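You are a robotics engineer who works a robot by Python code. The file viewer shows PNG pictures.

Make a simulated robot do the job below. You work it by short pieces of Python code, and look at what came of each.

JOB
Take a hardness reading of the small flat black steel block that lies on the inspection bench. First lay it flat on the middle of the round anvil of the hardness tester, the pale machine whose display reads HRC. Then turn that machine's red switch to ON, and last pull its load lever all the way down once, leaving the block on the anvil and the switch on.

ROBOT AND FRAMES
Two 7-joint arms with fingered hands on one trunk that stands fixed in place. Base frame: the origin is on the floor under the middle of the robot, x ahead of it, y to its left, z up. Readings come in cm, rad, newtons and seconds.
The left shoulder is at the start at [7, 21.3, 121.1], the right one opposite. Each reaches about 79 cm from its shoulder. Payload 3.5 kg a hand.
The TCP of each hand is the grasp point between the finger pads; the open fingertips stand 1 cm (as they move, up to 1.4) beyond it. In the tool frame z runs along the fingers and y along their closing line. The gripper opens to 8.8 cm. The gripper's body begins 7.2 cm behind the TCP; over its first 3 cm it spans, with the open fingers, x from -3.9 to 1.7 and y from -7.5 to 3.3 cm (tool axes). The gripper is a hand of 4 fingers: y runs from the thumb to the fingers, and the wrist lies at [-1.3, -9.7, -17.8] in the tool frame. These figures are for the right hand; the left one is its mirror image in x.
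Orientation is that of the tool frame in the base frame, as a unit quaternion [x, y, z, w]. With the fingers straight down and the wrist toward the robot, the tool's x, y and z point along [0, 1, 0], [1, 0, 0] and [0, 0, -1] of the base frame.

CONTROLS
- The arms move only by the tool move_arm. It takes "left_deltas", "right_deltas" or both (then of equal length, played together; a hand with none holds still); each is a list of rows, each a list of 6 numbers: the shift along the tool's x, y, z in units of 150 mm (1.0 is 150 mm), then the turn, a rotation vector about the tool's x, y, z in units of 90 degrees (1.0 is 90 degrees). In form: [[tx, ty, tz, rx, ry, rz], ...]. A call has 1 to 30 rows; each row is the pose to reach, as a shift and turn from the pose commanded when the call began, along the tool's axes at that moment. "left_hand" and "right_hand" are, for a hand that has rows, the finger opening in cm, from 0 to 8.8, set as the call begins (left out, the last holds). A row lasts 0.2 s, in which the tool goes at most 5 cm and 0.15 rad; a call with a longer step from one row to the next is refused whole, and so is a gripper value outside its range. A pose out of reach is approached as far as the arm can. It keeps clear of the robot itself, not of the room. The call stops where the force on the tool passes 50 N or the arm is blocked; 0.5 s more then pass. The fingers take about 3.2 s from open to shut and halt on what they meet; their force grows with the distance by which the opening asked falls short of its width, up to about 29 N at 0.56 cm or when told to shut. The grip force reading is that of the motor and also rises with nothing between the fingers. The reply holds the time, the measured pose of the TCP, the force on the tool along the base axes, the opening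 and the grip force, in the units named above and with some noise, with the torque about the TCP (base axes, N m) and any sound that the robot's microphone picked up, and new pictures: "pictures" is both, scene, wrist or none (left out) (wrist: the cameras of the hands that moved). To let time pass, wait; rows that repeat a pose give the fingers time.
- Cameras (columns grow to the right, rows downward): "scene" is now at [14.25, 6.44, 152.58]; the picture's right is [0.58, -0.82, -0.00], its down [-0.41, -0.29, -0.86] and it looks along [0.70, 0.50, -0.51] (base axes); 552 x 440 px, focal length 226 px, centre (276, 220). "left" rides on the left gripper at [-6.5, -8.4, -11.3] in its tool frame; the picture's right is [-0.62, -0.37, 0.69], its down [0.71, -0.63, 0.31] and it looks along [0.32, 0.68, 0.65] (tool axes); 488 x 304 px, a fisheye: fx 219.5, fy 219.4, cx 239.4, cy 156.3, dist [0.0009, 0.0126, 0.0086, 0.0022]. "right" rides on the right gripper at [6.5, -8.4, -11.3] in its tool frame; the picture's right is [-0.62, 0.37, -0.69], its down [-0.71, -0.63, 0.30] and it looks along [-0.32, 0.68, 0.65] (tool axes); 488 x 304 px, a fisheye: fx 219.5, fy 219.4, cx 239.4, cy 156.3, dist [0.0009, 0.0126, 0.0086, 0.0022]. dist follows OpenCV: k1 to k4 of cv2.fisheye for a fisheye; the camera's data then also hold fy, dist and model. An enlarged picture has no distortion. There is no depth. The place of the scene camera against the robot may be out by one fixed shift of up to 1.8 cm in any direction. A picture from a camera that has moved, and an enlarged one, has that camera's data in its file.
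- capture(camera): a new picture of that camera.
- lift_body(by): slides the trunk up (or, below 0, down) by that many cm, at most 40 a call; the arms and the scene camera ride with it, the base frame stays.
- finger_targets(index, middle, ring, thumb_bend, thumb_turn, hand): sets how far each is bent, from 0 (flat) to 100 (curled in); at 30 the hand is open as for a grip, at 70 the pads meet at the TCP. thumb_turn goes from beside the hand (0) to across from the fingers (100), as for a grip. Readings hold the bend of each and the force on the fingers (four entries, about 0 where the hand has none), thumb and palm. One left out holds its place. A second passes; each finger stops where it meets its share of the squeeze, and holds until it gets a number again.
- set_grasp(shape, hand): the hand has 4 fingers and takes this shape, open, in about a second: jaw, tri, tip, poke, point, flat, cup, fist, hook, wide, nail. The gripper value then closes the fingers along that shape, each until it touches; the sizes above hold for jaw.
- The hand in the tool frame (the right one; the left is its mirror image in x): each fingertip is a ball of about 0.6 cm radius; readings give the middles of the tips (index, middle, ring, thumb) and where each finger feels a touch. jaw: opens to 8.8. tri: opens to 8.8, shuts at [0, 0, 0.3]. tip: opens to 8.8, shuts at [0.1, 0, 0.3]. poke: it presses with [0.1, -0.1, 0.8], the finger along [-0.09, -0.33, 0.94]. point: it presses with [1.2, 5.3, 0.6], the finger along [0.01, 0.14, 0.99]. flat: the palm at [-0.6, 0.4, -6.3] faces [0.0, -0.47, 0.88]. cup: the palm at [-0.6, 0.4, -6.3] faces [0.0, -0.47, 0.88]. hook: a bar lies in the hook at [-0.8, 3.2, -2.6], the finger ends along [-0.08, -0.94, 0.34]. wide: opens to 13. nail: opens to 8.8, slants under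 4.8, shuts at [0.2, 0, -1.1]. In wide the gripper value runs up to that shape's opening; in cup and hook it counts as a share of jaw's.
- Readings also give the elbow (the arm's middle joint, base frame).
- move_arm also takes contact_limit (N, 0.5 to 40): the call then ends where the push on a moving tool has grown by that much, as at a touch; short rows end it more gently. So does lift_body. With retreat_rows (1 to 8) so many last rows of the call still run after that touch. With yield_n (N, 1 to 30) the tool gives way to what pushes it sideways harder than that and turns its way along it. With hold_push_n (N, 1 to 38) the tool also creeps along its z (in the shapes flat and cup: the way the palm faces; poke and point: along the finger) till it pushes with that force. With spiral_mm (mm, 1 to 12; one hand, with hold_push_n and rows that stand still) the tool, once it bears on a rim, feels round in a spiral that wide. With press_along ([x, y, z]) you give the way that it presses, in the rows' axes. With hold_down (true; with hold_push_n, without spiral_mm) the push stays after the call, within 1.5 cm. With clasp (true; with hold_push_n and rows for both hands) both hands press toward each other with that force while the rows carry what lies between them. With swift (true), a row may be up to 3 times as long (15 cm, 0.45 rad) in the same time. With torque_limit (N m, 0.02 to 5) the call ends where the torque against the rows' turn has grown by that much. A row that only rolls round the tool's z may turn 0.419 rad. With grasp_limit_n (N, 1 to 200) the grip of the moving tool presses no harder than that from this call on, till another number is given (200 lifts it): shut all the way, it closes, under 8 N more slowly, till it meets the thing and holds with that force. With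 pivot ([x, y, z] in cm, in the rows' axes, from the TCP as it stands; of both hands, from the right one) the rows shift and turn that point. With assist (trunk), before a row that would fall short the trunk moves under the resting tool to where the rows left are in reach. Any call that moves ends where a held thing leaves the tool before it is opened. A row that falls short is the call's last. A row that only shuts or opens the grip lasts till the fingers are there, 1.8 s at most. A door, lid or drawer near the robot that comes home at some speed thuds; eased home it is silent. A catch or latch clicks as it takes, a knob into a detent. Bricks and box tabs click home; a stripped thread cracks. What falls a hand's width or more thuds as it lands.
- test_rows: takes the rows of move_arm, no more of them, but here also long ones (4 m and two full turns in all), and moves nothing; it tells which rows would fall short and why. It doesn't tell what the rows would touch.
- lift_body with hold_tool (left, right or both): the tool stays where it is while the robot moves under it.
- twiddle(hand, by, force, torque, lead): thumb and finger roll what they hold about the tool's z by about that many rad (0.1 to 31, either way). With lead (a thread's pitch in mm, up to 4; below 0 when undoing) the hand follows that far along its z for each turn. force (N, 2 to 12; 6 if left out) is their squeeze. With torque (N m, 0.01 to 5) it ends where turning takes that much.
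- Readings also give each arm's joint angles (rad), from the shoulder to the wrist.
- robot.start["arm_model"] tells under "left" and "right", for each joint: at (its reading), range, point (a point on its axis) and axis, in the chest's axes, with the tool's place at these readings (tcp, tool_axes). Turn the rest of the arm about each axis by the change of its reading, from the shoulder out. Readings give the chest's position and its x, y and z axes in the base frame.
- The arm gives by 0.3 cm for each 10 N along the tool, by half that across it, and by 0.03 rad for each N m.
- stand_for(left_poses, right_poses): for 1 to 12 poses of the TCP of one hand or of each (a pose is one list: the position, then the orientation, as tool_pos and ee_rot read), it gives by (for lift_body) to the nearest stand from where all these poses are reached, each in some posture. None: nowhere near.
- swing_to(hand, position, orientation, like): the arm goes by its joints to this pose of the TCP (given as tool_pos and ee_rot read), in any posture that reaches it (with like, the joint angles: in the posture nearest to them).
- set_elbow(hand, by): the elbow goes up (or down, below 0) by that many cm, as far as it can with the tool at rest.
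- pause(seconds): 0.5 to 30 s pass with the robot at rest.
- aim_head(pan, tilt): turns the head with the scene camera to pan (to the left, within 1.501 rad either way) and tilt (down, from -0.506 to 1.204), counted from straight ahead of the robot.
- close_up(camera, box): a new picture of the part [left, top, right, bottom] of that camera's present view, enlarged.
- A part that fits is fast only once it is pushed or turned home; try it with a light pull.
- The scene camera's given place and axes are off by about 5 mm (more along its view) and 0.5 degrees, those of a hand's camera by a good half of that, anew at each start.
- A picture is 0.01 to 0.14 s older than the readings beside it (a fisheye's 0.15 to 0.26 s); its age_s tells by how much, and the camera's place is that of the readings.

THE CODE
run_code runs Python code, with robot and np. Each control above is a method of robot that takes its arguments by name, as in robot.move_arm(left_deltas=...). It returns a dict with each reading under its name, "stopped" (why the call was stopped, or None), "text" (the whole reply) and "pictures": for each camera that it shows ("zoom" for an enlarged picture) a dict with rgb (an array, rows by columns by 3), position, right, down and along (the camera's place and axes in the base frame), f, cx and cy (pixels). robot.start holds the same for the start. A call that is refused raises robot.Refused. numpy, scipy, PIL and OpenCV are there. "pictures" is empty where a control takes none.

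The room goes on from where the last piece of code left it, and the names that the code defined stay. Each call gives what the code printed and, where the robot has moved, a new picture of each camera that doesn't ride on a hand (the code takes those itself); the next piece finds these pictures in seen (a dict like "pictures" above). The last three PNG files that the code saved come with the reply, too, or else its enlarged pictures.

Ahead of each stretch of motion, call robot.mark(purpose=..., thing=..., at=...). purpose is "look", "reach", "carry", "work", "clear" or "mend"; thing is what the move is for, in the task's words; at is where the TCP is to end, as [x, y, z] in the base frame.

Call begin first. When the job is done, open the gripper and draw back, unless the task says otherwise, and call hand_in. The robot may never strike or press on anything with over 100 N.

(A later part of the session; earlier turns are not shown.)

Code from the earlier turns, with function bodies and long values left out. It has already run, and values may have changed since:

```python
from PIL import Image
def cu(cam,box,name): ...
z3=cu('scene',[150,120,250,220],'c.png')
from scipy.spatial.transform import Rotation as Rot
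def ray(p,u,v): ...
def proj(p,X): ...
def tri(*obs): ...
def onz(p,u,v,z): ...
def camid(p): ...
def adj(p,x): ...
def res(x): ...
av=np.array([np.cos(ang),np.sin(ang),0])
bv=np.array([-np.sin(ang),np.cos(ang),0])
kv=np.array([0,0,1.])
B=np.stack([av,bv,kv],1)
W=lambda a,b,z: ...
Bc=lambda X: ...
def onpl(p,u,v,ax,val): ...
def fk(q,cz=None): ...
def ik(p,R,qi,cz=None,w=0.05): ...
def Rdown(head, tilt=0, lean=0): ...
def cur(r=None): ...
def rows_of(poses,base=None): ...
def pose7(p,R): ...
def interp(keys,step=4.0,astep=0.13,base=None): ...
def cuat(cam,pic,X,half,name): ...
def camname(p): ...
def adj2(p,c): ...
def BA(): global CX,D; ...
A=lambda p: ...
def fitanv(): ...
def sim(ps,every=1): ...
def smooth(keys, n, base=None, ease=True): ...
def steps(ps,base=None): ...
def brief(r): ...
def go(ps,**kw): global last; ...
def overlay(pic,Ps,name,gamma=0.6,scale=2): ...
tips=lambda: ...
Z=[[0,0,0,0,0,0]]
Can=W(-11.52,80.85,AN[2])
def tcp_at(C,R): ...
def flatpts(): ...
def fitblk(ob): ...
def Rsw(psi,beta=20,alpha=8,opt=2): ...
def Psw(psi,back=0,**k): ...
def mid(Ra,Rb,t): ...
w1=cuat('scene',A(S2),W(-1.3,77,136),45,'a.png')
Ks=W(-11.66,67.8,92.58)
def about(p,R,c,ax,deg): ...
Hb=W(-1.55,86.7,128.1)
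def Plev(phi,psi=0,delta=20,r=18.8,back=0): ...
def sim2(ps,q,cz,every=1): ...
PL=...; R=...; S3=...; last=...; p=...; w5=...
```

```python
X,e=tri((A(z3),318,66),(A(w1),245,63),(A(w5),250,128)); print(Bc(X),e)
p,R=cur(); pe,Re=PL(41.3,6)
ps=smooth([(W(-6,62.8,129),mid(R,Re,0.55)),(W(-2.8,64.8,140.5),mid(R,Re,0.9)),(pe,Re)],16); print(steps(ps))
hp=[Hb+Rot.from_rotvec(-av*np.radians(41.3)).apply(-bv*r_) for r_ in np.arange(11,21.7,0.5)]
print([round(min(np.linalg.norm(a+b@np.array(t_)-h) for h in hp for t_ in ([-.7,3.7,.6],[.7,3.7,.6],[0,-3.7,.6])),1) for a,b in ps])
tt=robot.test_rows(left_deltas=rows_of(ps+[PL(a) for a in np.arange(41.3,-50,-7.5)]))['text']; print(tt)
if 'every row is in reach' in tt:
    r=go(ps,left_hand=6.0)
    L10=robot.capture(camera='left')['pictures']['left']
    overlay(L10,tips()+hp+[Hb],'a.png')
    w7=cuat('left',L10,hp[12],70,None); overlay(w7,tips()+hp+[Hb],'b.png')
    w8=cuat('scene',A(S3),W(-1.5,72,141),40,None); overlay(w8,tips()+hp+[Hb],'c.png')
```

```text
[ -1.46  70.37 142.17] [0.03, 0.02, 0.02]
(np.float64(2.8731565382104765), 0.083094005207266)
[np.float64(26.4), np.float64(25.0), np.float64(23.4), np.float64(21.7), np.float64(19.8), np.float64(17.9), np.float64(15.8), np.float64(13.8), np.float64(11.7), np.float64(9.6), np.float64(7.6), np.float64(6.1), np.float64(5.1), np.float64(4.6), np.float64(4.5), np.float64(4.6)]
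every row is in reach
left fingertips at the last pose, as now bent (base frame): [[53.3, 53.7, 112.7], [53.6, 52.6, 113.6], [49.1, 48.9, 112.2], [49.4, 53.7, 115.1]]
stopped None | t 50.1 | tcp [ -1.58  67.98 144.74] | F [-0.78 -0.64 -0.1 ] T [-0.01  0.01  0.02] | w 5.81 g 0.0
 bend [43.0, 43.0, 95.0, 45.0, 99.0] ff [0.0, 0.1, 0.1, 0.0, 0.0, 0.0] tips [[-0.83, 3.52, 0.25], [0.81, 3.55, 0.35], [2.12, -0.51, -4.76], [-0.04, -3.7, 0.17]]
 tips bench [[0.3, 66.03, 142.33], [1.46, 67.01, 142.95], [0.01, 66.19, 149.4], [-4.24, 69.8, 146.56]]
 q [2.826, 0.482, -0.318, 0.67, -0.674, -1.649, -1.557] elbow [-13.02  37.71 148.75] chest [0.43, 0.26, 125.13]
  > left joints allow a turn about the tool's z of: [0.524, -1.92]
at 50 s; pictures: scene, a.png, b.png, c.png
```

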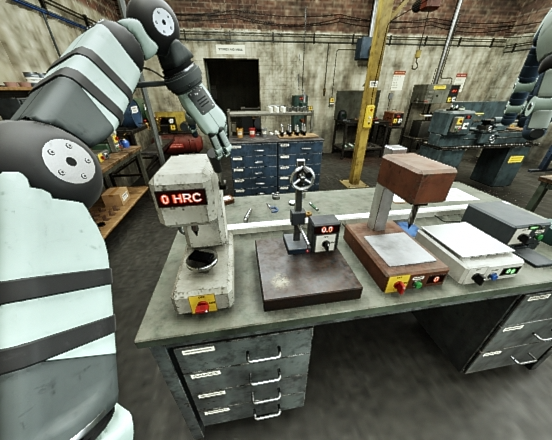

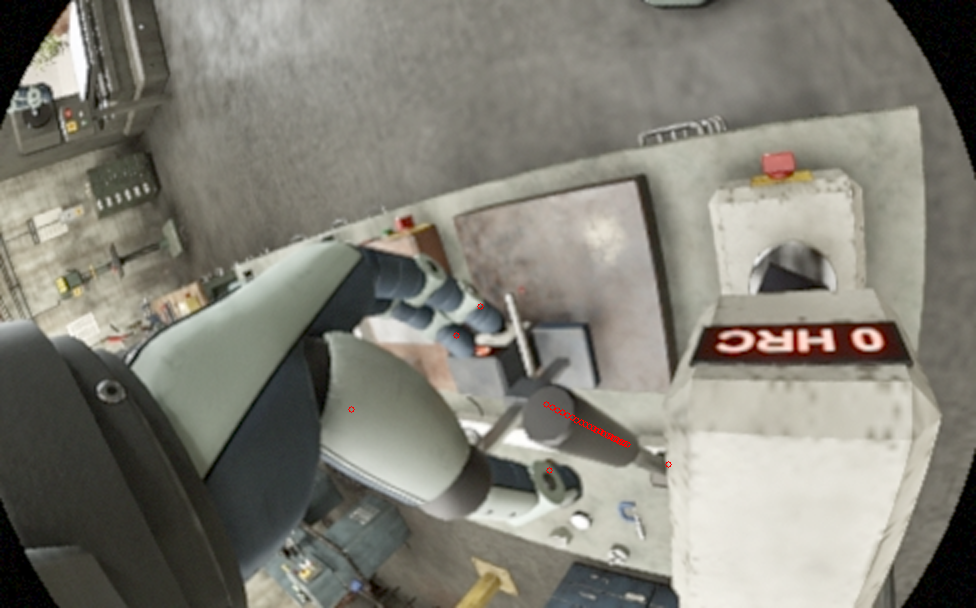

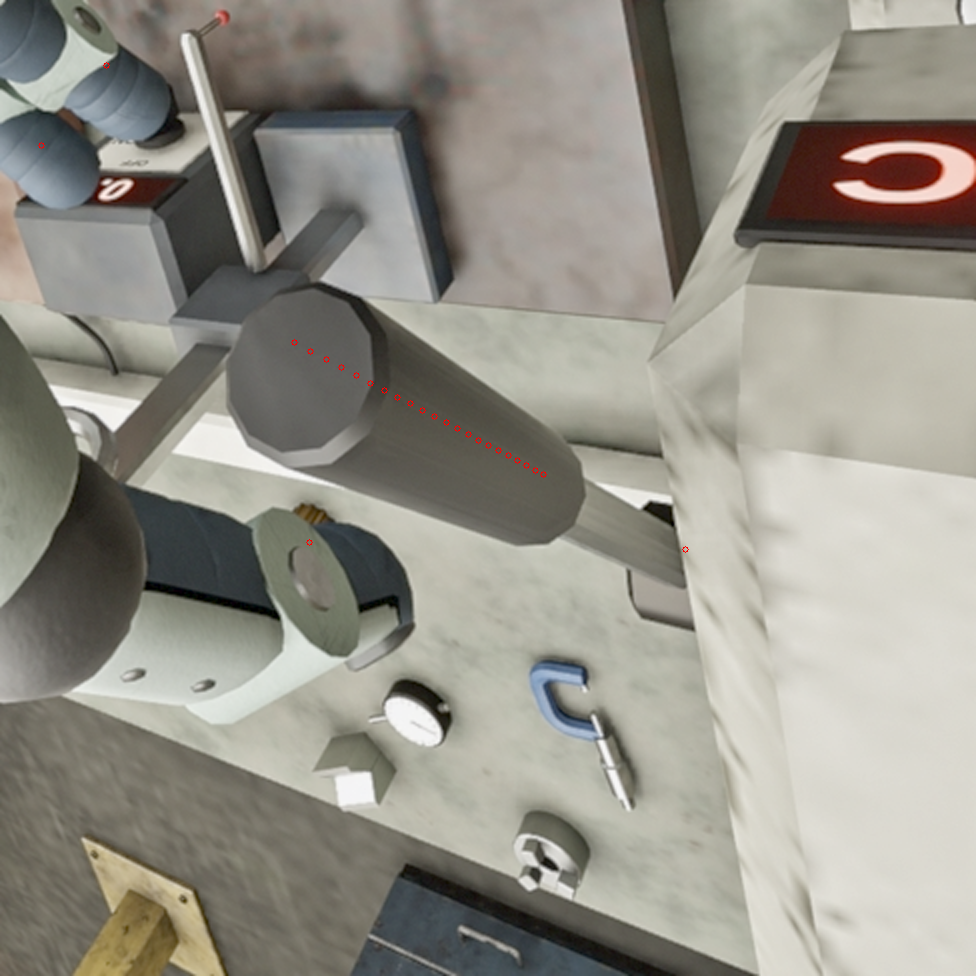

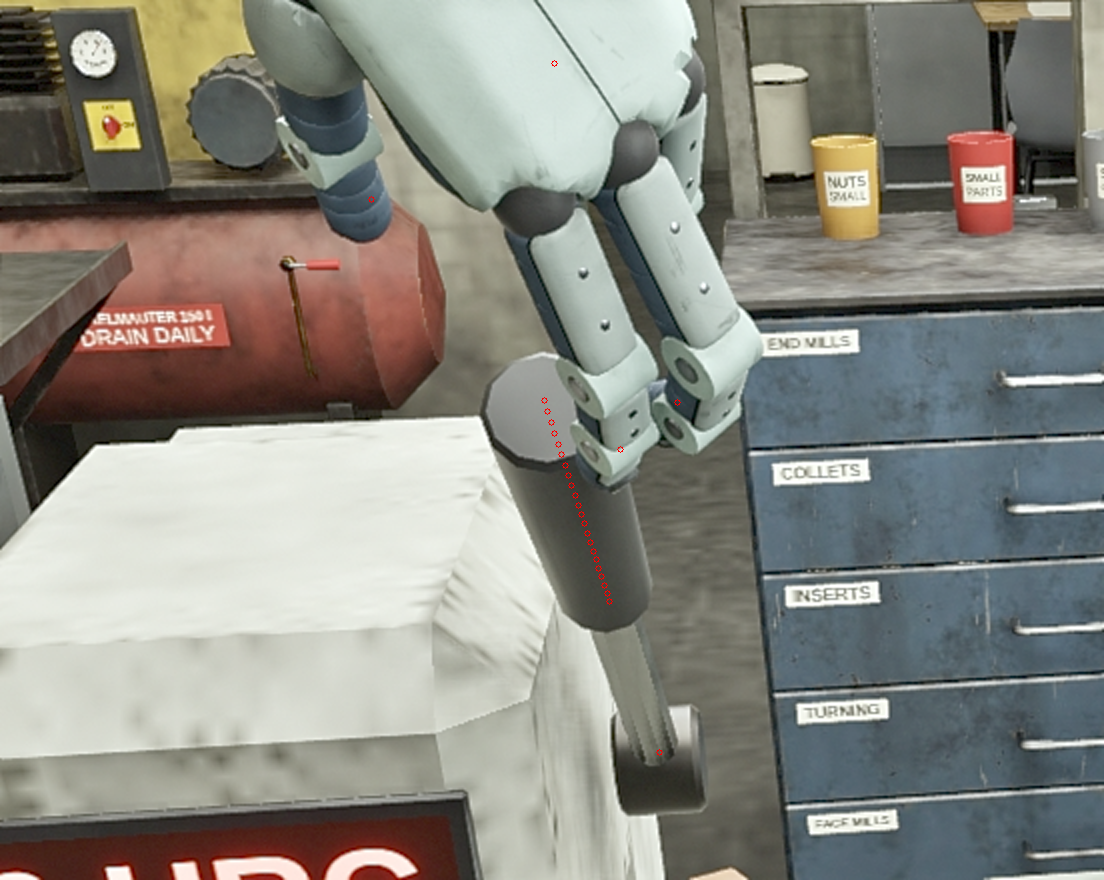

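```python
X,e=tri((A(w7),150.5,185.5),(A(w1),245,63),(A(w5),250,128)); print(Bc(X),e)
X,e=tri((w7,150.5,185.5),(A(w1),245,63),(A(w5),250,128)); print(Bc(X),e)
print('hub',onpl(A(w7),322,283,0,-0.3),onpl(w7,322,283,0,-0.3))
Hb=W(-1.5,86.85,128.0)
ps=smooth([PL(41.2)],7)
r=go(ps,left_hand=5.0,contact_limit=5)
if r['stopped'] is None:
    last=robot.move_arm(left_deltas=Z,left_hand=0,grasp_limit_n=26); brief(last)
L11=robot.capture(camera='left')['pictures']['left']
w7=cuat('left',L11,cur()[0],70,None); overlay(w7,tips(),'b.png')
w8=cuat('scene',A(S3),W(-1.5,72,141),40,'c.png')
```

```text
[ -1.5   71.08 142.14] [0.09, 0.07, 0.14]
[ -1.53  71.02 142.11] [0.03, 0.09, 0.1]
hub [ -0.3   87.75 127.96] [ -0.3   87.85 127.83]
stopped None | t 53.3 | tcp [ -1.72  72.6  140.89] | F [ 0.5  -1.48  1.3 ] T [-0.01  0.02  0.  ] | w 4.91 g 0.0
 bend [47.0, 48.0, 95.0, 48.0, 100.0] ff [0.0, 0.0, 0.1, 0.0, 0.0, 0.0] tips [[-0.74, 3.13, 0.28], [0.69, 3.12, 0.3], [2.01, -0.54, -4.64], [0.01, -3.13, 0.25]]
 tips bench [[-0.06, 70.92, 138.69], [0.94, 71.74, 139.31], [-0.25, 70.8, 145.41], [-3.95, 74.23, 142.38]]
 q [2.681, 0.548, -0.309, 0.565, -0.648, -1.592, -1.642] elbow [-12.08  40.84 145.85] chest [0.41, 0.26, 125.13]
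  > left joints allow a turn about the tool's z of: [0.349, -4.712]
stopped None | t 55.8 | tcp [ -1.76  72.62 140.87] | F [-1.84  0.56 -0.2 ] T [ 0.   -0.01 -0.01] | w 2.02 g 18.3
 bend [60.0, 57.0, 99.0, 64.0, 100.0] ff [8.3, 7.4, 0.1, 0.0, 17.3, 0.0] tips [[-0.8, 1.71, 0.22], [0.87, 2.0, 0.34], [2.08, -0.62, -5.14], [0.03, -1.2, 0.14]]
 tips bench [[-1.13, 71.53, 139.45], [0.23, 72.42, 139.94], [-0.25, 70.58, 145.84], [-2.6, 73.29, 141.42]]
 q [2.683, 0.548, -0.311, 0.569, -0.649, -1.592, -1.641] elbow [-12.07  40.85 146.12] chest [0.44, 0.31, 125.13]
  > left_touch: [[-0.58, 1.43, 0.31], [0.74, 1.61, 0.28], -, [0.03, -0.95, 0.19]]
  > left joints allow a turn about the tool's z of: [0.349, -4.712]
at 56 s; pictures: scene, b.png, c.png
```

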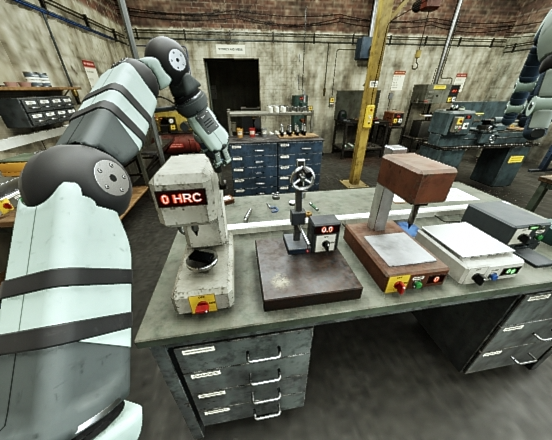

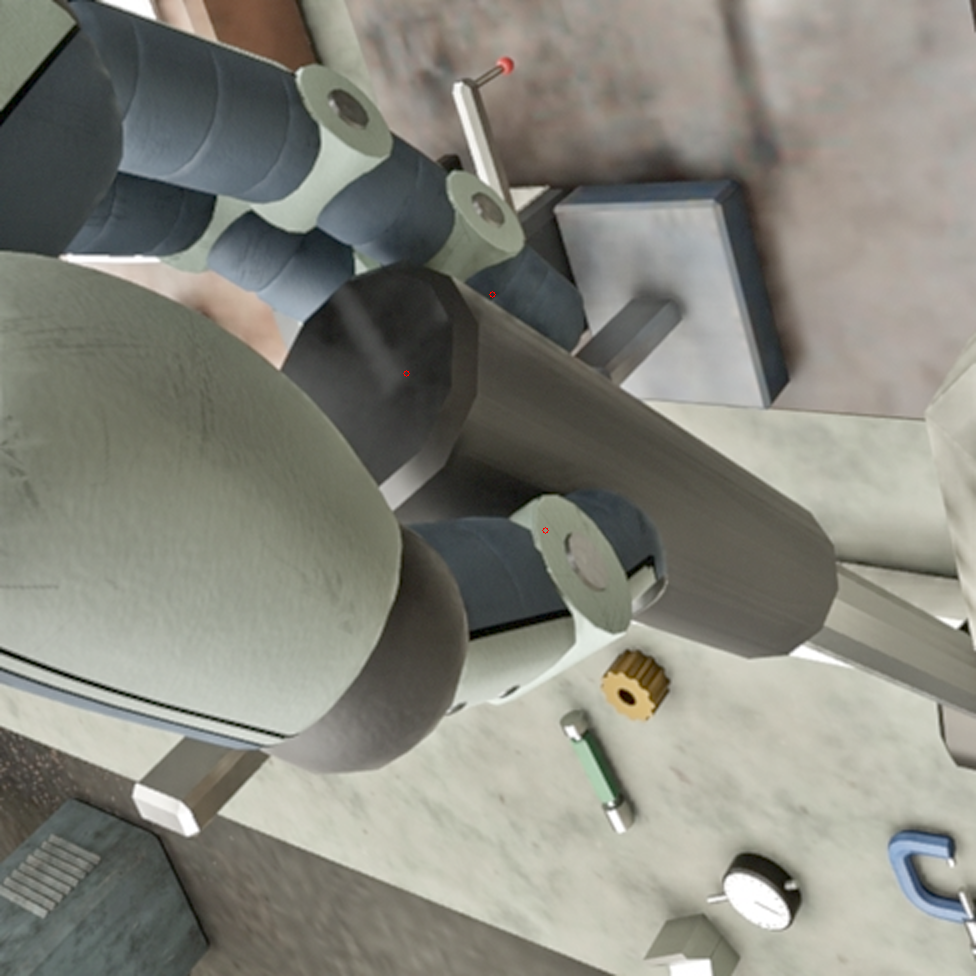

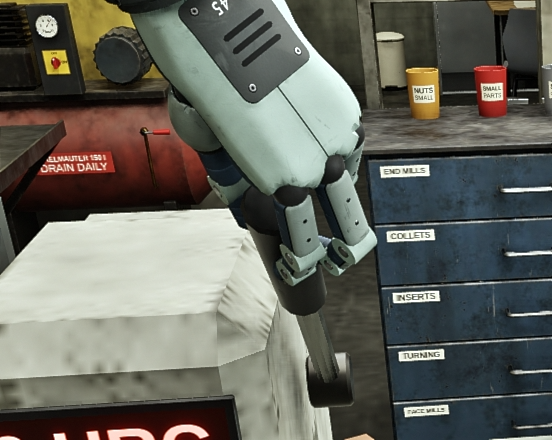

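```python
Hb=W(-1.5,87.2,127.95)
pL,RL=cur()
def phi_now():
    p,R=cur(); c=Bc(p+R@np.array([0,0.25,0.25])-Hb); ph=np.arctan2(c[2],-c[1]); F=Bc(last['left_ft_force'])
    print('phi',np.degrees(ph).round(1),'r',np.hypot(c[1],c[2]).round(2),'Ftan(up)',(F[1]*np.sin(ph)+F[2]*np.cos(ph)).round(1),'Frad(out)',(-F[1]*np.cos(ph)+F[2]*np.sin(ph)).round(1),'Fa',F[0],'rot',np.degrees(B.T@Rot.from_matrix(R@RL.T).as_rotvec()).round(1))
phi_now()
ps=[about(pL,RL,Hb,av,x) for x in np.arange(3,90.1,3)]
tt=robot.test_rows(left_deltas=rows_of(ps))['text']; print(tt)
if 'every row is in reach' in tt:
    robot.mark(purpose='work',thing='load lever of the hardness tester',at=list(map(float,about(pL,RL,Hb,av,72)[0].round(1))))
    r=go(ps,contact_limit=14); phi_now()
    L12=robot.capture(camera='left')['pictures']['left']
    overlay(L12,tips(),'a.png')
    w7=cuat('left',L12,cur()[0],70,None); overlay(w7,tips(),'b.png')
    w8=cuat('scene',A(S3),W(-6,72,125),50,'c.png')
```

```text
phi 41.0 r 19.23 Ftan(up) 0.2 Frad(out) -0.6 Fa -1.84 rot [0. 0. 0.]
every row is in reach
left fingertips at the last pose, as now bent (base frame): [[52.9, 54.1, 112.2], [53.5, 52.8, 113.0], [49.1, 49.0, 111.2], [50.5, 53.8, 113.9]]
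stopped stopped in row 4 (left hand): the held thing left the tool; the commanded pose is now the measured one | t 57.6 | tcp [ -1.55  70.48 138.05] | F [-1.13  0.28  0.5 ] T [-0.    0.03 -0.01] | w 0.33 g 0.0
 bend [65.0, 72.0, 98.0, 77.0, 100.0] ff [0.0, 0.0, 0.0, 0.0, 0.1, 0.0] tips [[-0.54, 1.11, 0.41], [0.84, 0.39, 0.07], [2.12, -0.57, -5.04], [-0.2, 0.34, -0.04]]
 tips bench [[-1.18, 70.13, 136.85], [-0.69, 70.79, 138.22], [0.0, 67.71, 142.54], [-1.44, 70.23, 137.76]]
 q [2.8, 0.23, -0.941, 1.093, -1.098, -0.927, -1.517] elbow [ -8.85  34.07 150.96] chest [0.21, 0.22, 124.97]
  > left joints allow a turn about the tool's z of: [1.571, -2.443]
  > stopped in row 4 (left hand): the held thing left the tool; the commanded pose is now the measured one
phi 30.5 r 19.29 Ftan(up) 0.6 Frad(out) 0.0 Fa -1.13 rot [ 9.7 -0.1 -0.1]
at 58 s; pictures: scene, a.png, b.png, c.png
```

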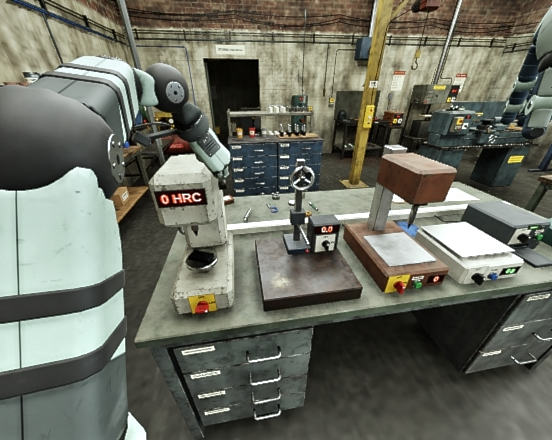

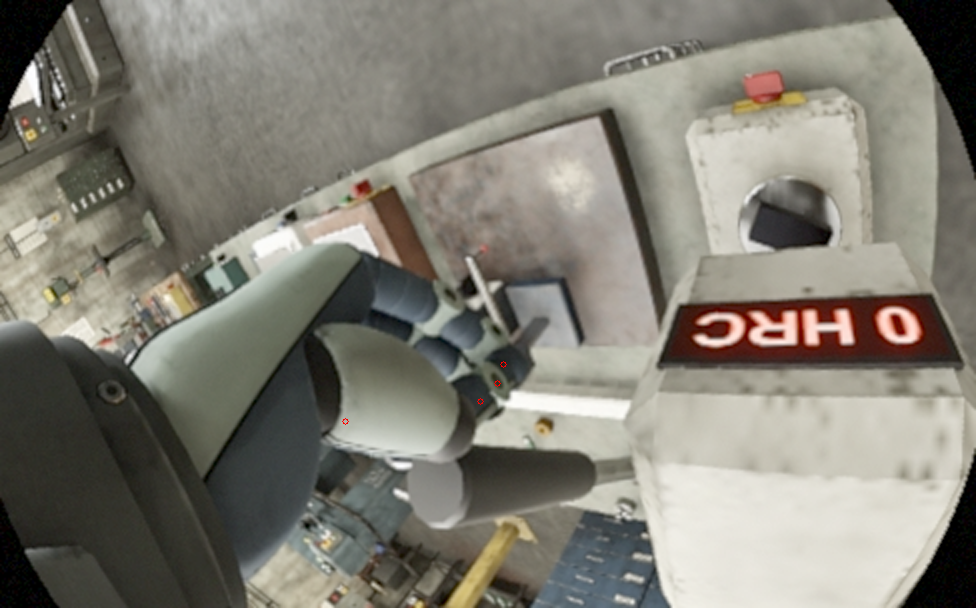

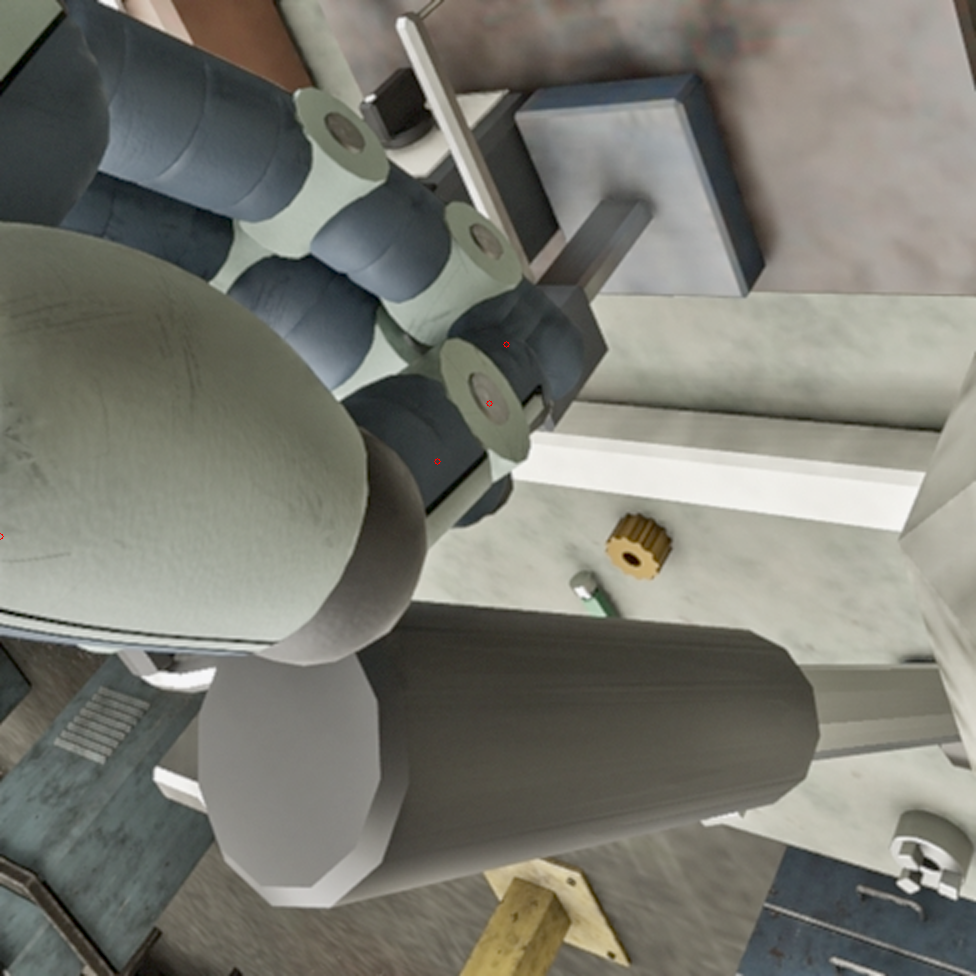

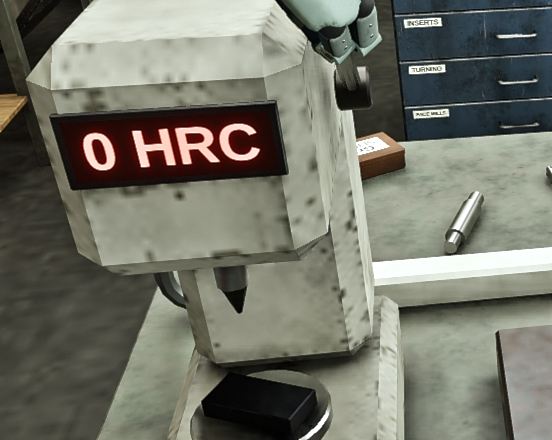

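```python
print('lever end now',onpl(w7,146,383,0,-1.5))
palmN=np.array([0,-0.47,0.883]); palmS=np.array([0,0.883,0.47]); palm0=np.array([0.6,0.4,-6.3])
pc=palm0+[0.4,0,0]-0.7*palmS
def PP(phi,h=50,off=10,lift=0,out=0):
    Q=Rot.from_rotvec(-av*np.radians(phi)).as_matrix(); Qh=Rot.from_rotvec(-av*np.radians(phi-off)).as_matrix()
    R=Qh@Rdown(h,0,28); c=Hb+Q@(-bv*21.3+kv*1.3)+Qh@(kv*lift-bv*out)
    return (c-R@pc,R)
hp=[Hb+Rot.from_rotvec(-av*np.radians(41.2)).apply(-bv*r_) for r_ in np.arange(11,21.5,0.5)]
flat=[(palm0+[x,0,0]+s*palmS-0.9*palmN,0.95) for x in(-1.7,0.3,2.3) for s in np.arange(-5,9.6,1.2)]
flat+=[(np.array([1.3,-4.4,-10.9])-t*np.array([0,.605,.796]),3.0) for t in(0,3,6,9)]
flat+=[(np.array([-1,-3,-8.5])*(1-t)+np.array([-3.4,2,-2.5])*t,1.4) for t in np.linspace(0,1,6)]+[(np.array([-7,-9,-12]),2.2)]
def clear(pose,H=flat):
    p,R=pose; P=np.array([p+R@x for x,_ in H]); rr=np.array([r for _,r in H])
    d1=(np.linalg.norm(P[:,None]-np.array(hp)[None],axis=2).min(1)-rr-1.35).min()
    Pb=P@B; d2=(np.linalg.norm(np.maximum(0,np.maximum(np.array([-19.6,73.9,119.8])-Pb,Pb-np.array([-3.5,104,136.1]))),axis=1)-rr).min()
    return round(float(d1),1),round(float(d2),1)
p,R=cur()
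rad=Rot.from_rotvec(-av*np.radians(35)).apply(-bv)
P1=(p+4.5*rad,R); print('P1',clear(P1))
Pe=PP(41.2,lift=1.5,out=0.5); print('pre',clear(Pe),'contact',clear(PP(41.2)))
def palm_path(keys,n,base):
    f=lambda P:(P[0]+P[1]@pc,P[1])
    return [(a-b@pc,b) for a,b in smooth([f(k) for k in keys],n,base=f(base))]
def atpalm(c,R): return (c-R@pc,R)
print(Bc(P1[0]+R@pc),Bc(Pe[0]+Pe[1]@pc))
Rm=Rot.from_rotvec(-bv*np.radians(12)).as_matrix()@mid(R,Pe[1],0.6)
ps=palm_path([atpalm(W(-0.5,68,147.3),Rm),Pe],21,P1); print(steps(ps,P1)); print([clear(x) for x in ps])
arc=[PP(a) for a in np.arange(41.2,-50,-12.5)]
sim([P1]+ps+arc,2); print([clear(x)[1] for x in arc])
print(robot.test_rows(left_deltas=rows_of([P1]+ps+arc))['text'])
```

```text
lever end now [ -1.5   70.92 141.99]
P1 (6.6, 10.5)
pre (1.2, 6.6) contact (-0.0, 5.3)
[ -0.38  62.09 145.27] [ -1.5   72.38 144.5 ]
(np.float64(0.5173785217152203), 0.12529823777668203)
[(6.6, 10.6), (6.6, 10.8), (6.5, 10.9), (6.5, 11.0), (6.4, 11.2), (6.3, 11.3), (6.2, 11.4), (5.9, 11.5), (5.5, 11.6), (5.2, 11.6), (4.8, 11.7), (4.5, 11.7), (4.2, 11.7), (3.8, 11.4), (3.3, 10.7), (2.8, 10.0), (2.4, 9.2), (2.1, 8.5), (1.9, 7.8), (1.6, 7.1), (1.2, 6.6)]
0 [ -1.6  66.8 140.6] [ 2.88  0.16 -0.94  1.15 -1.13 -0.97 -1.47] 0.0 el [ -9.  31. 152.] j5 [-12.  53. 158.] j6 [ -6.  57. 158.]
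2 [ -1.6  66.8 140.8] [ 2.9   0.23 -0.85  1.1  -1.09 -1.05 -1.35] 0.0 el [-11.  32. 152.] j5 [-12.  54. 158.] j6 [ -6.  58. 158.]
4 [ -1.5  66.9 140.9] [ 2.92  0.31 -0.74  1.05 -1.01 -1.13 -1.22] 0.0 el [-12.  33. 151.] j5 [-13.  55. 158.] j6 [ -7.  59. 159.]
6 [ -1.3  67.  140.9] [ 2.94  0.39 -0.63  1.01 -0.91 -1.2  -1.08] 0.0 el [-14.  34. 151.] j5 [-14.  56. 157.] j6 [ -8.  60. 159.]
8 [ -0.9  67.2 140.8] [ 2.95  0.46 -0.54  0.99 -0.81 -1.23 -0.93] 0.0 el [-15.  35. 150.] j5 [-14.  57. 156.] j6 [ -9.  61. 158.]
10 [ -0.3  67.5 140.7] [ 2.96  0.52 -0.47  0.98 -0.7  -1.22 -0.79] 0.0 el [-16.  36. 149.] j5 [-15.  57. 155.] j6 [-10.  62. 158.]
12 [  0.5  68.  140.7] [ 2.97  0.56 -0.41  0.99 -0.6  -1.19 -0.64] 0.0 el [-17.  37. 149.] j5 [-15.  58. 154.] j6 [-10.  63. 157.]
14 [  1.   68.6 140.7] [ 2.96  0.58 -0.38  0.98 -0.52 -1.17 -0.48] 0.0 el [-17.  37. 148.] j5 [-15.  58. 154.] j6 [-11.  64. 157.]
16 [  1.1  69.3 140.1] [ 2.94  0.58 -0.36  0.97 -0.42 -1.16 -0.35] 0.0 el [-17.  37. 148.] j5 [-14.  59. 154.] j6 [-11.  65. 156.]
18 [  1.3  70.  139.4] [ 2.91  0.59 -0.34  0.96 -0.33 -1.16 -0.23] 0.0 el [-17.  38. 148.] j5 [-14.  59. 153.] j6 [-10.  65. 155.]
20 [  1.4  70.7 138.8] [ 2.89  0.6  -0.32  0.95 -0.26 -1.16 -0.15] 0.0 el [-17.  38. 147.] j5 [-13.  60. 153.] j6 [-10.  66. 155.]
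22 [  1.4  70.7 137.1] [ 2.91  0.6  -0.35  1.04 -0.24 -1.1  -0.13] 0.0 el [-17.  38. 148.] j5 [-13.  60. 152.] j6 [-10.  66. 153.]
24 [  1.4  68.4 129.2] [ 2.97  0.25 -0.87  1.77 -0.71 -0.18 -0.31] 0.0 el [-12.  31. 152.] j5 [-15.  52. 144.] j6 [-10.  58. 142.]
26 [  1.4  69.6 121.1] [ 2.85  0.47 -0.86  2.05 -0.9   0.49 -1.02] 0.0 el [-15.  37. 149.] j5 [-16.  51. 131.] j6 [-10.  55. 128.]
28 [  1.4  74.1 114.3] [ 2.37  0.99 -0.48  1.75 -1.4   0.64 -1.89] 0.0 el [-20.  47. 134.] j5 [-17.  56. 114.] j6 [-10.  58. 114.]
29 [  1.4  77.4 111.8] [ 1.83  1.15  0.1   1.39 -1.47  0.52 -2.05] 0.01 el [-20.  48. 125.] j5 [-17.  59. 106.] j6 [-10.  61. 108.]
[5.3, 3.1, 3.0, 3.8, 4.2, 4.0, 3.1, 3.0]
every row is in reach
left fingertips at the last pose, as now bent (base frame): [[56.9, 52.9, 112.3], [55.9, 54.2, 112.6], [50.7, 53.3, 113.4], [56.0, 53.3, 112.0]]
at 58 s; pictures: scene
```

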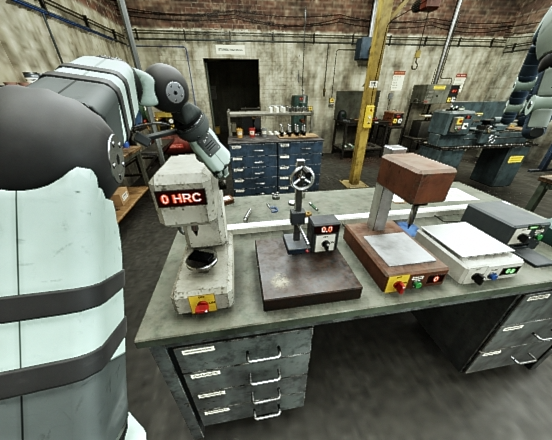

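```python
robot.mark(purpose='mend',thing='load lever of the hardness tester',at=list(map(float,P1[0].round(1))))
r=go(smooth([P1],4))
last=robot.set_grasp(shape='flat',hand='left'); brief(last)
Pe=PP(41.2,lift=1.8,out=0.6)
ps=palm_path([atpalm(W(-0.5,68,147.3),Rm),Pe],20,cur()); print(steps(ps))
tt=robot.test_rows(left_deltas=rows_of(ps))['text']; print(tt)
if 'every row is in reach' in tt:
    robot.mark(purpose='reach',thing='load lever of the hardness tester',at=list(map(float,PP(41.2)[0].round(1))))
    r=go(ps,contact_limit=6)
    L12=robot.capture(camera='left')['pictures']['left']
    pcw=lambda: cur()[0]+cur()[1]@pc
    overlay(L12,tips()+[pcw()],'a.png')
    w8=cuat('scene',A(S3),W(-1.5,72,143),45,None); overlay(w8,tips()+[pcw()],'c.png')
```

```text
stopped None | t 59.4 | tcp [ -1.63  66.92 140.55] | F [ 1.06  0.36 -0.2 ] T [ 0.   -0.03 -0.01] | w 0.01 g 2.6
 bend [70.0, 71.0, 99.0, 70.0, 100.0] ff [0.0, 0.0, 0.0, 0.0, 0.1, 0.0] tips [[-0.83, 0.49, 0.32], [0.76, 0.3, 0.26], [2.09, -0.52, -5.04], [-0.06, -0.17, 0.15]]
 tips bench [[-1.9, 66.59, 139.63], [-0.91, 67.38, 140.61], [-0.07, 64.12, 145.0], [-1.81, 67.07, 140.53]]
 q [2.89, 0.152, -0.956, 1.173, -1.136, -0.967, -1.478] elbow [ -8.8   31.06 152.67] chest [0.24, 0.27, 124.96]
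  > left joints allow a turn about the tool's z of: [1.396, -1.745]
stopped None | t 60.3 | tcp [ -1.63  66.92 140.55] | F [ 0.21 -0.49  0.1 ] T [ 0.01 -0.01 -0.02] | w 0.01 g 0.1
 bend [3.0, 4.0, 9.0, 70.0, 25.0] ff [0.0, 0.1, 0.0, 0.0, 0.0, 0.1] tips [[-1.09, 7.73, -1.63], [0.84, 8.38, -0.91], [2.73, 7.38, -1.19], [-3.82, 4.46, -3.67]]
 tips bench [[3.23, 62.22, 136.32], [4.97, 63.47, 136.51], [5.62, 64.54, 138.28], [-0.81, 60.51, 138.08]]
 q [2.89, 0.152, -0.956, 1.171, -1.136, -0.967, -1.478] elbow [ -8.8   31.06 152.67] chest [0.24, 0.26, 124.96]
(np.float64(0.5271159442987703), 0.1313460508670654)
every row is in reach
left fingertips at the last pose, as now bent (base frame): [[58.9, 49.9, 141.3], [59.4, 51.7, 140.1], [58.1, 53.3, 139.6], [55.9, 47.5, 144.0]]
stopped None | t 64.8 | tcp [  1.36  71.06 139.03] | F [ 0.56  0.43 -0.2 ] T [ 0.01  0.01 -0.01] | w 0.01 g 0.1
 bend [0.0, 0.0, 0.0, 71.0, 0.0] ff [0.1, 0.0, 0.0, 0.0, 0.0, 0.1] tips [[-1.0, 8.04, -2.14], [0.99, 8.9, -1.64], [2.8, 8.19, -1.95], [-3.42, 4.66, -4.07]]
 tips bench [[6.04, 77.42, 141.83], [5.15, 79.16, 140.75], [3.27, 79.62, 140.41], [5.39, 73.59, 144.25]]
 q [2.894, 0.592, -0.354, 0.949, -0.316, -1.152, -0.054] elbow [-16.26  38.13 147.79] chest [0.4, 0.24, 125.07]
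  > left joints allow a turn about the tool's z of: [0.524, -1.396]
at 65 s; pictures: scene, a.png, c.png
```

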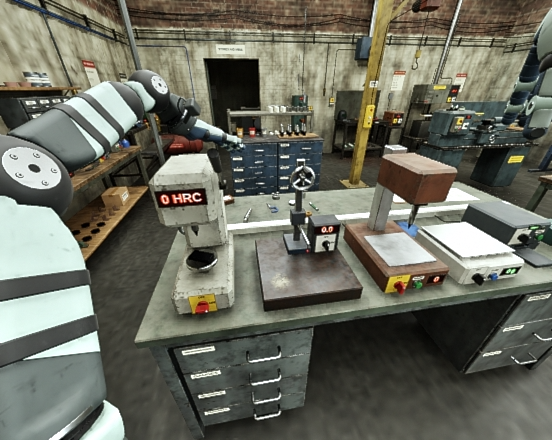

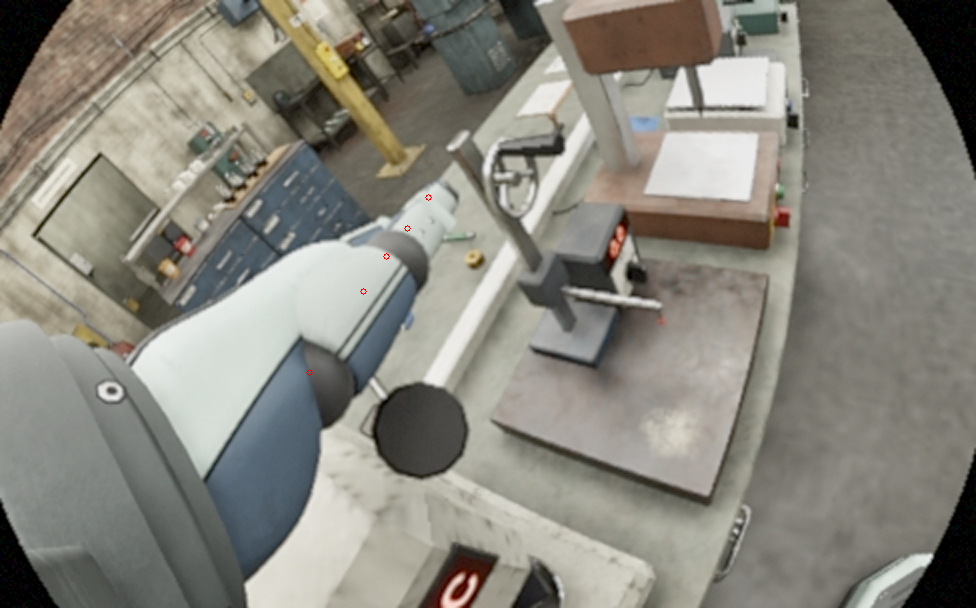

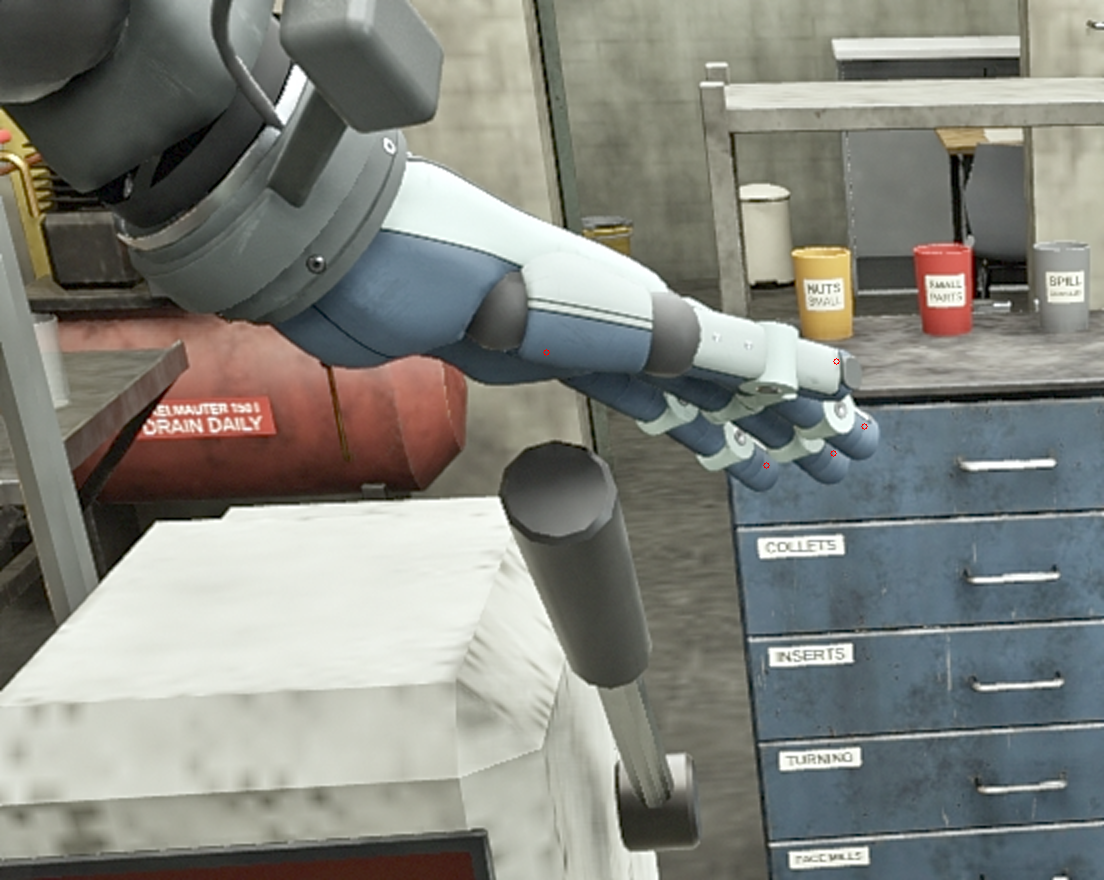

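```python
def phi_now():
    c=Bc(pcw()-Hb); ph=np.arctan2(c[2],-c[1])-np.arctan2(1.3,21.3); F=Bc(last['left_ft_force'])
    print('phi',np.degrees(ph).round(1),'r',np.hypot(c[1],c[2]).round(2),'Ftan(up)',(F[1]*np.sin(ph)+F[2]*np.cos(ph)).round(1),'Frad(out)',(-F[1]*np.cos(ph)+F[2]*np.sin(ph)).round(1),'Fa',F[0])
    return np.degrees(ph)
def look():
    global L12,w8
    L12=robot.capture(camera='left')['pictures']['left']
    overlay(L12,[pcw()],'a.png')
    w8=cuat('scene',A(S3),W(-6,72,125),45,'c.png')
ps=[PP(41.2,lift=1.0,out=0.3),PP(41.2)]+[PP(a) for a in np.arange(38,7,-3)]
tt=robot.test_rows(left_deltas=rows_of(ps))['text']; print(tt)
if 'every row is in reach' in tt:
    robot.mark(purpose='work',thing='load lever of the hardness tester',at=list(map(float,PP(-30)[0].round(1))))
    r=go(ps,contact_limit=24); ph=phi_now(); look()
```

```text
every row is in reach
left fingertips at the last pose, as now bent (base frame): [[55.6, 46.5, 132.3], [56.4, 48.5, 132.3], [55.4, 50.3, 132.3], [51.9, 43.8, 132.2]]
stopped None | t 70.6 | tcp [  1.47  68.41 126.58] | F [-0.57  1.41  4.9 ] T [-0.18  0.07 -0.06] | w 0.01 g 0.1
 bend [0.0, 0.0, 0.0, 71.0, 0.0] ff [0.0, 0.1, 0.0, 0.0, 0.0, 5.1] tips [[-1.0, 8.04, -2.14], [0.99, 8.9, -1.64], [2.8, 8.19, -1.95], [-3.42, 4.66, -4.07]]
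 tips bench [[6.15, 72.24, 132.38], [5.27, 74.28, 132.41], [3.39, 74.86, 132.36], [5.49, 67.71, 132.35]]
 q [2.822, 0.168, -1.028, 1.904, -0.937, 0.122, -0.428] elbow [ -7.88  32.37 151.75] chest [0.36, 0.2, 125.03]
  > left joints allow a turn about the tool's z of: [1.571, -4.712]
phi 8.2 r 21.29 Ftan(up) 5.1 Frad(out) -0.7 Fa -0.57
at 71 s; pictures: scene, a.png, c.png
```

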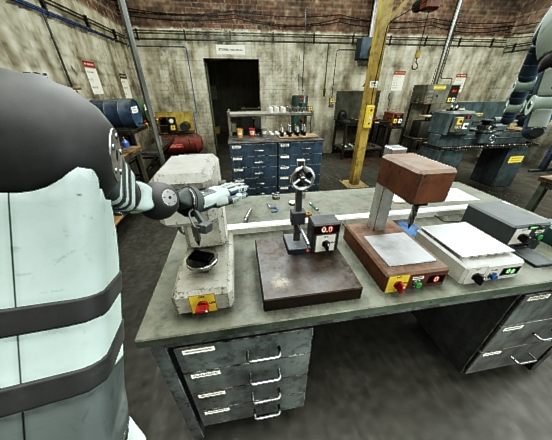

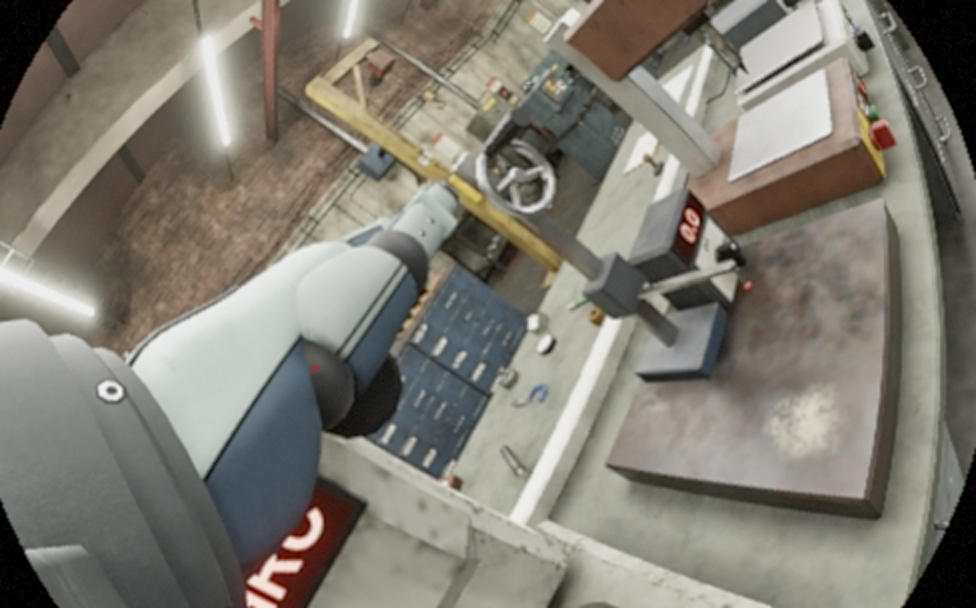

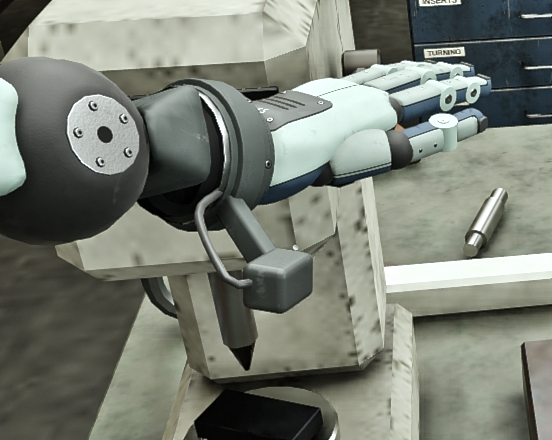

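```python
print('indenter',onpl(A(w8),247,370,1,80.8))
ps=[PP(a) for a in np.arange(5.5,-45,-2.5)]
tt=robot.test_rows(left_deltas=rows_of(ps))['text']; print(tt)
if 'every row is in reach' in tt:
    r=go(ps,contact_limit=11); ph=phi_now(); look()
    w9=cuat('scene',A(S3),W(-8,76,110),32,'b.png')
```

```text
indenter [-11.63  80.8  108.77]
every row is in reach
left fingertips at the last pose, as now bent (base frame): [[57.2, 48.3, 118.7], [57.4, 49.7, 120.2], [56.3, 51.3, 120.7], [54.8, 46.8, 115.0]]
stopped stopped in row 15 (left hand): the force on the tool changed by as much as was asked; the commanded pose now lies on the row's line, as far along as the tool got | t 75.9 | tcp [  1.38  71.83 117.4 ] | F [-0.2  -3.89  6.4 ] T [-0.13  0.14  0.08] | w 0.01 g 0.0
 bend [0.0, 0.0, 0.0, 71.0, 0.0] ff [0.0, 0.0, 0.1, 0.0, 0.0, 6.8] tips [[-1.0, 8.04, -2.14], [0.99, 8.9, -1.64], [2.8, 8.19, -1.95], [-3.42, 4.66, -4.07]]
 tips bench [[6.05, 71.94, 124.36], [5.14, 73.63, 125.49], [3.25, 74.12, 125.77], [5.44, 68.15, 121.86]]
 q [2.587, 0.74, -0.749, 1.957, -1.319, 0.7, -1.602] elbow [-16.18  43.97 141.39] chest [0.06, 0.17, 125.15]
  > left joints allow a turn about the tool's z of: [3.316, -1.222]
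  > stopped in row 15 (left hand): the force on the tool changed by as much as was asked; the commanded pose now lies on the row's line, as far along as the tool got
phi -22.4 r 21.38 Ftan(up) 7.4 Frad(out) 1.2 Fa -0.2
at 76 s; pictures: scene, a.png, c.png, b.png
```

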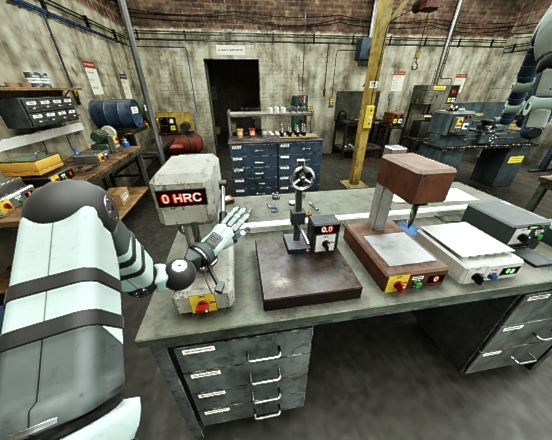

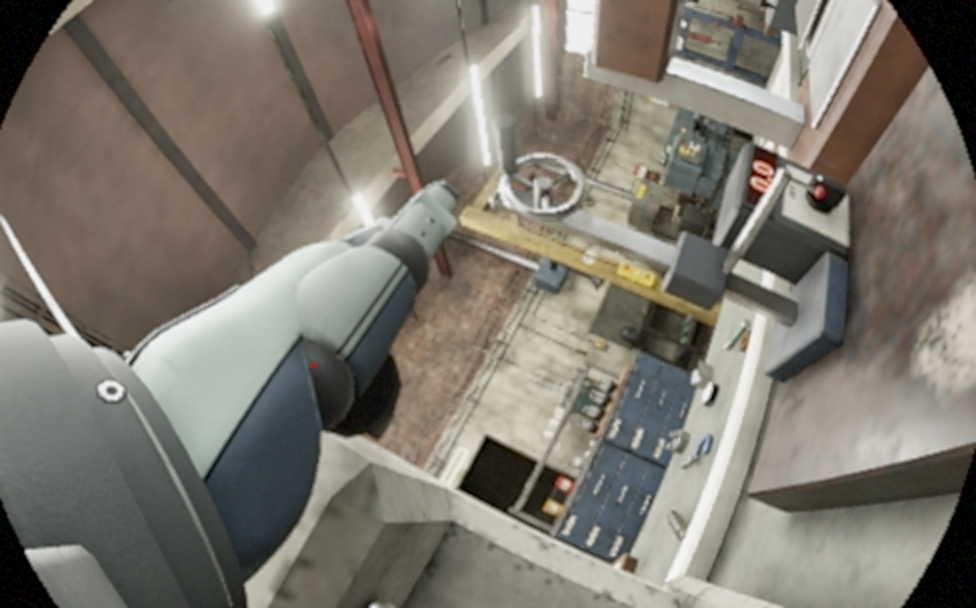

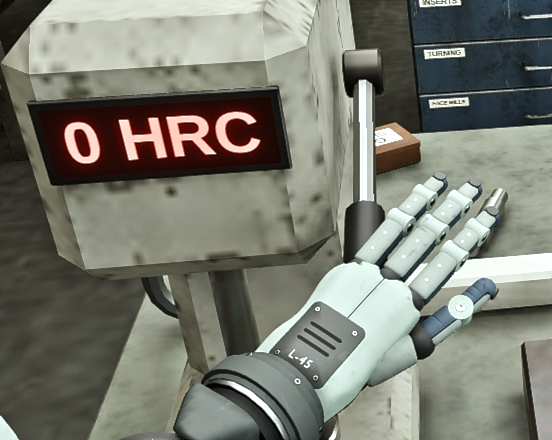

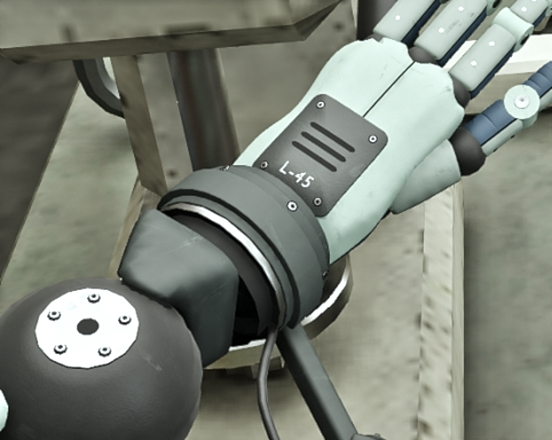

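```python
print(proj(L12,Can+[0,0,2]))
def zoom(cam,box,name):
    z=robot.close_up(camera=cam,box=box)['pictures']['zoom']; overlay(z,[],name); return z
v1=zoom('left',[90,270,380,304],'a.png')
R1=robot.capture(camera='right')['pictures']['right']; print(proj(R1,Can+[0,0,2]))
v2=robot.close_up(camera='right',box=[0,30,30,130])['pictures']['zoom']; Image.fromarray(v2['rgb']).save('b.png')
print(proj(v1,Can+[0,0,2]),proj(v2,Can+[0,0,2]))
```

```text
[297.18818436 366.39360864]
[-29.42552661  43.9966566 ]
[355.61366787 413.02934709] [-126.534452    255.89513652]
at 76 s; pictures: a.png, b.png
```

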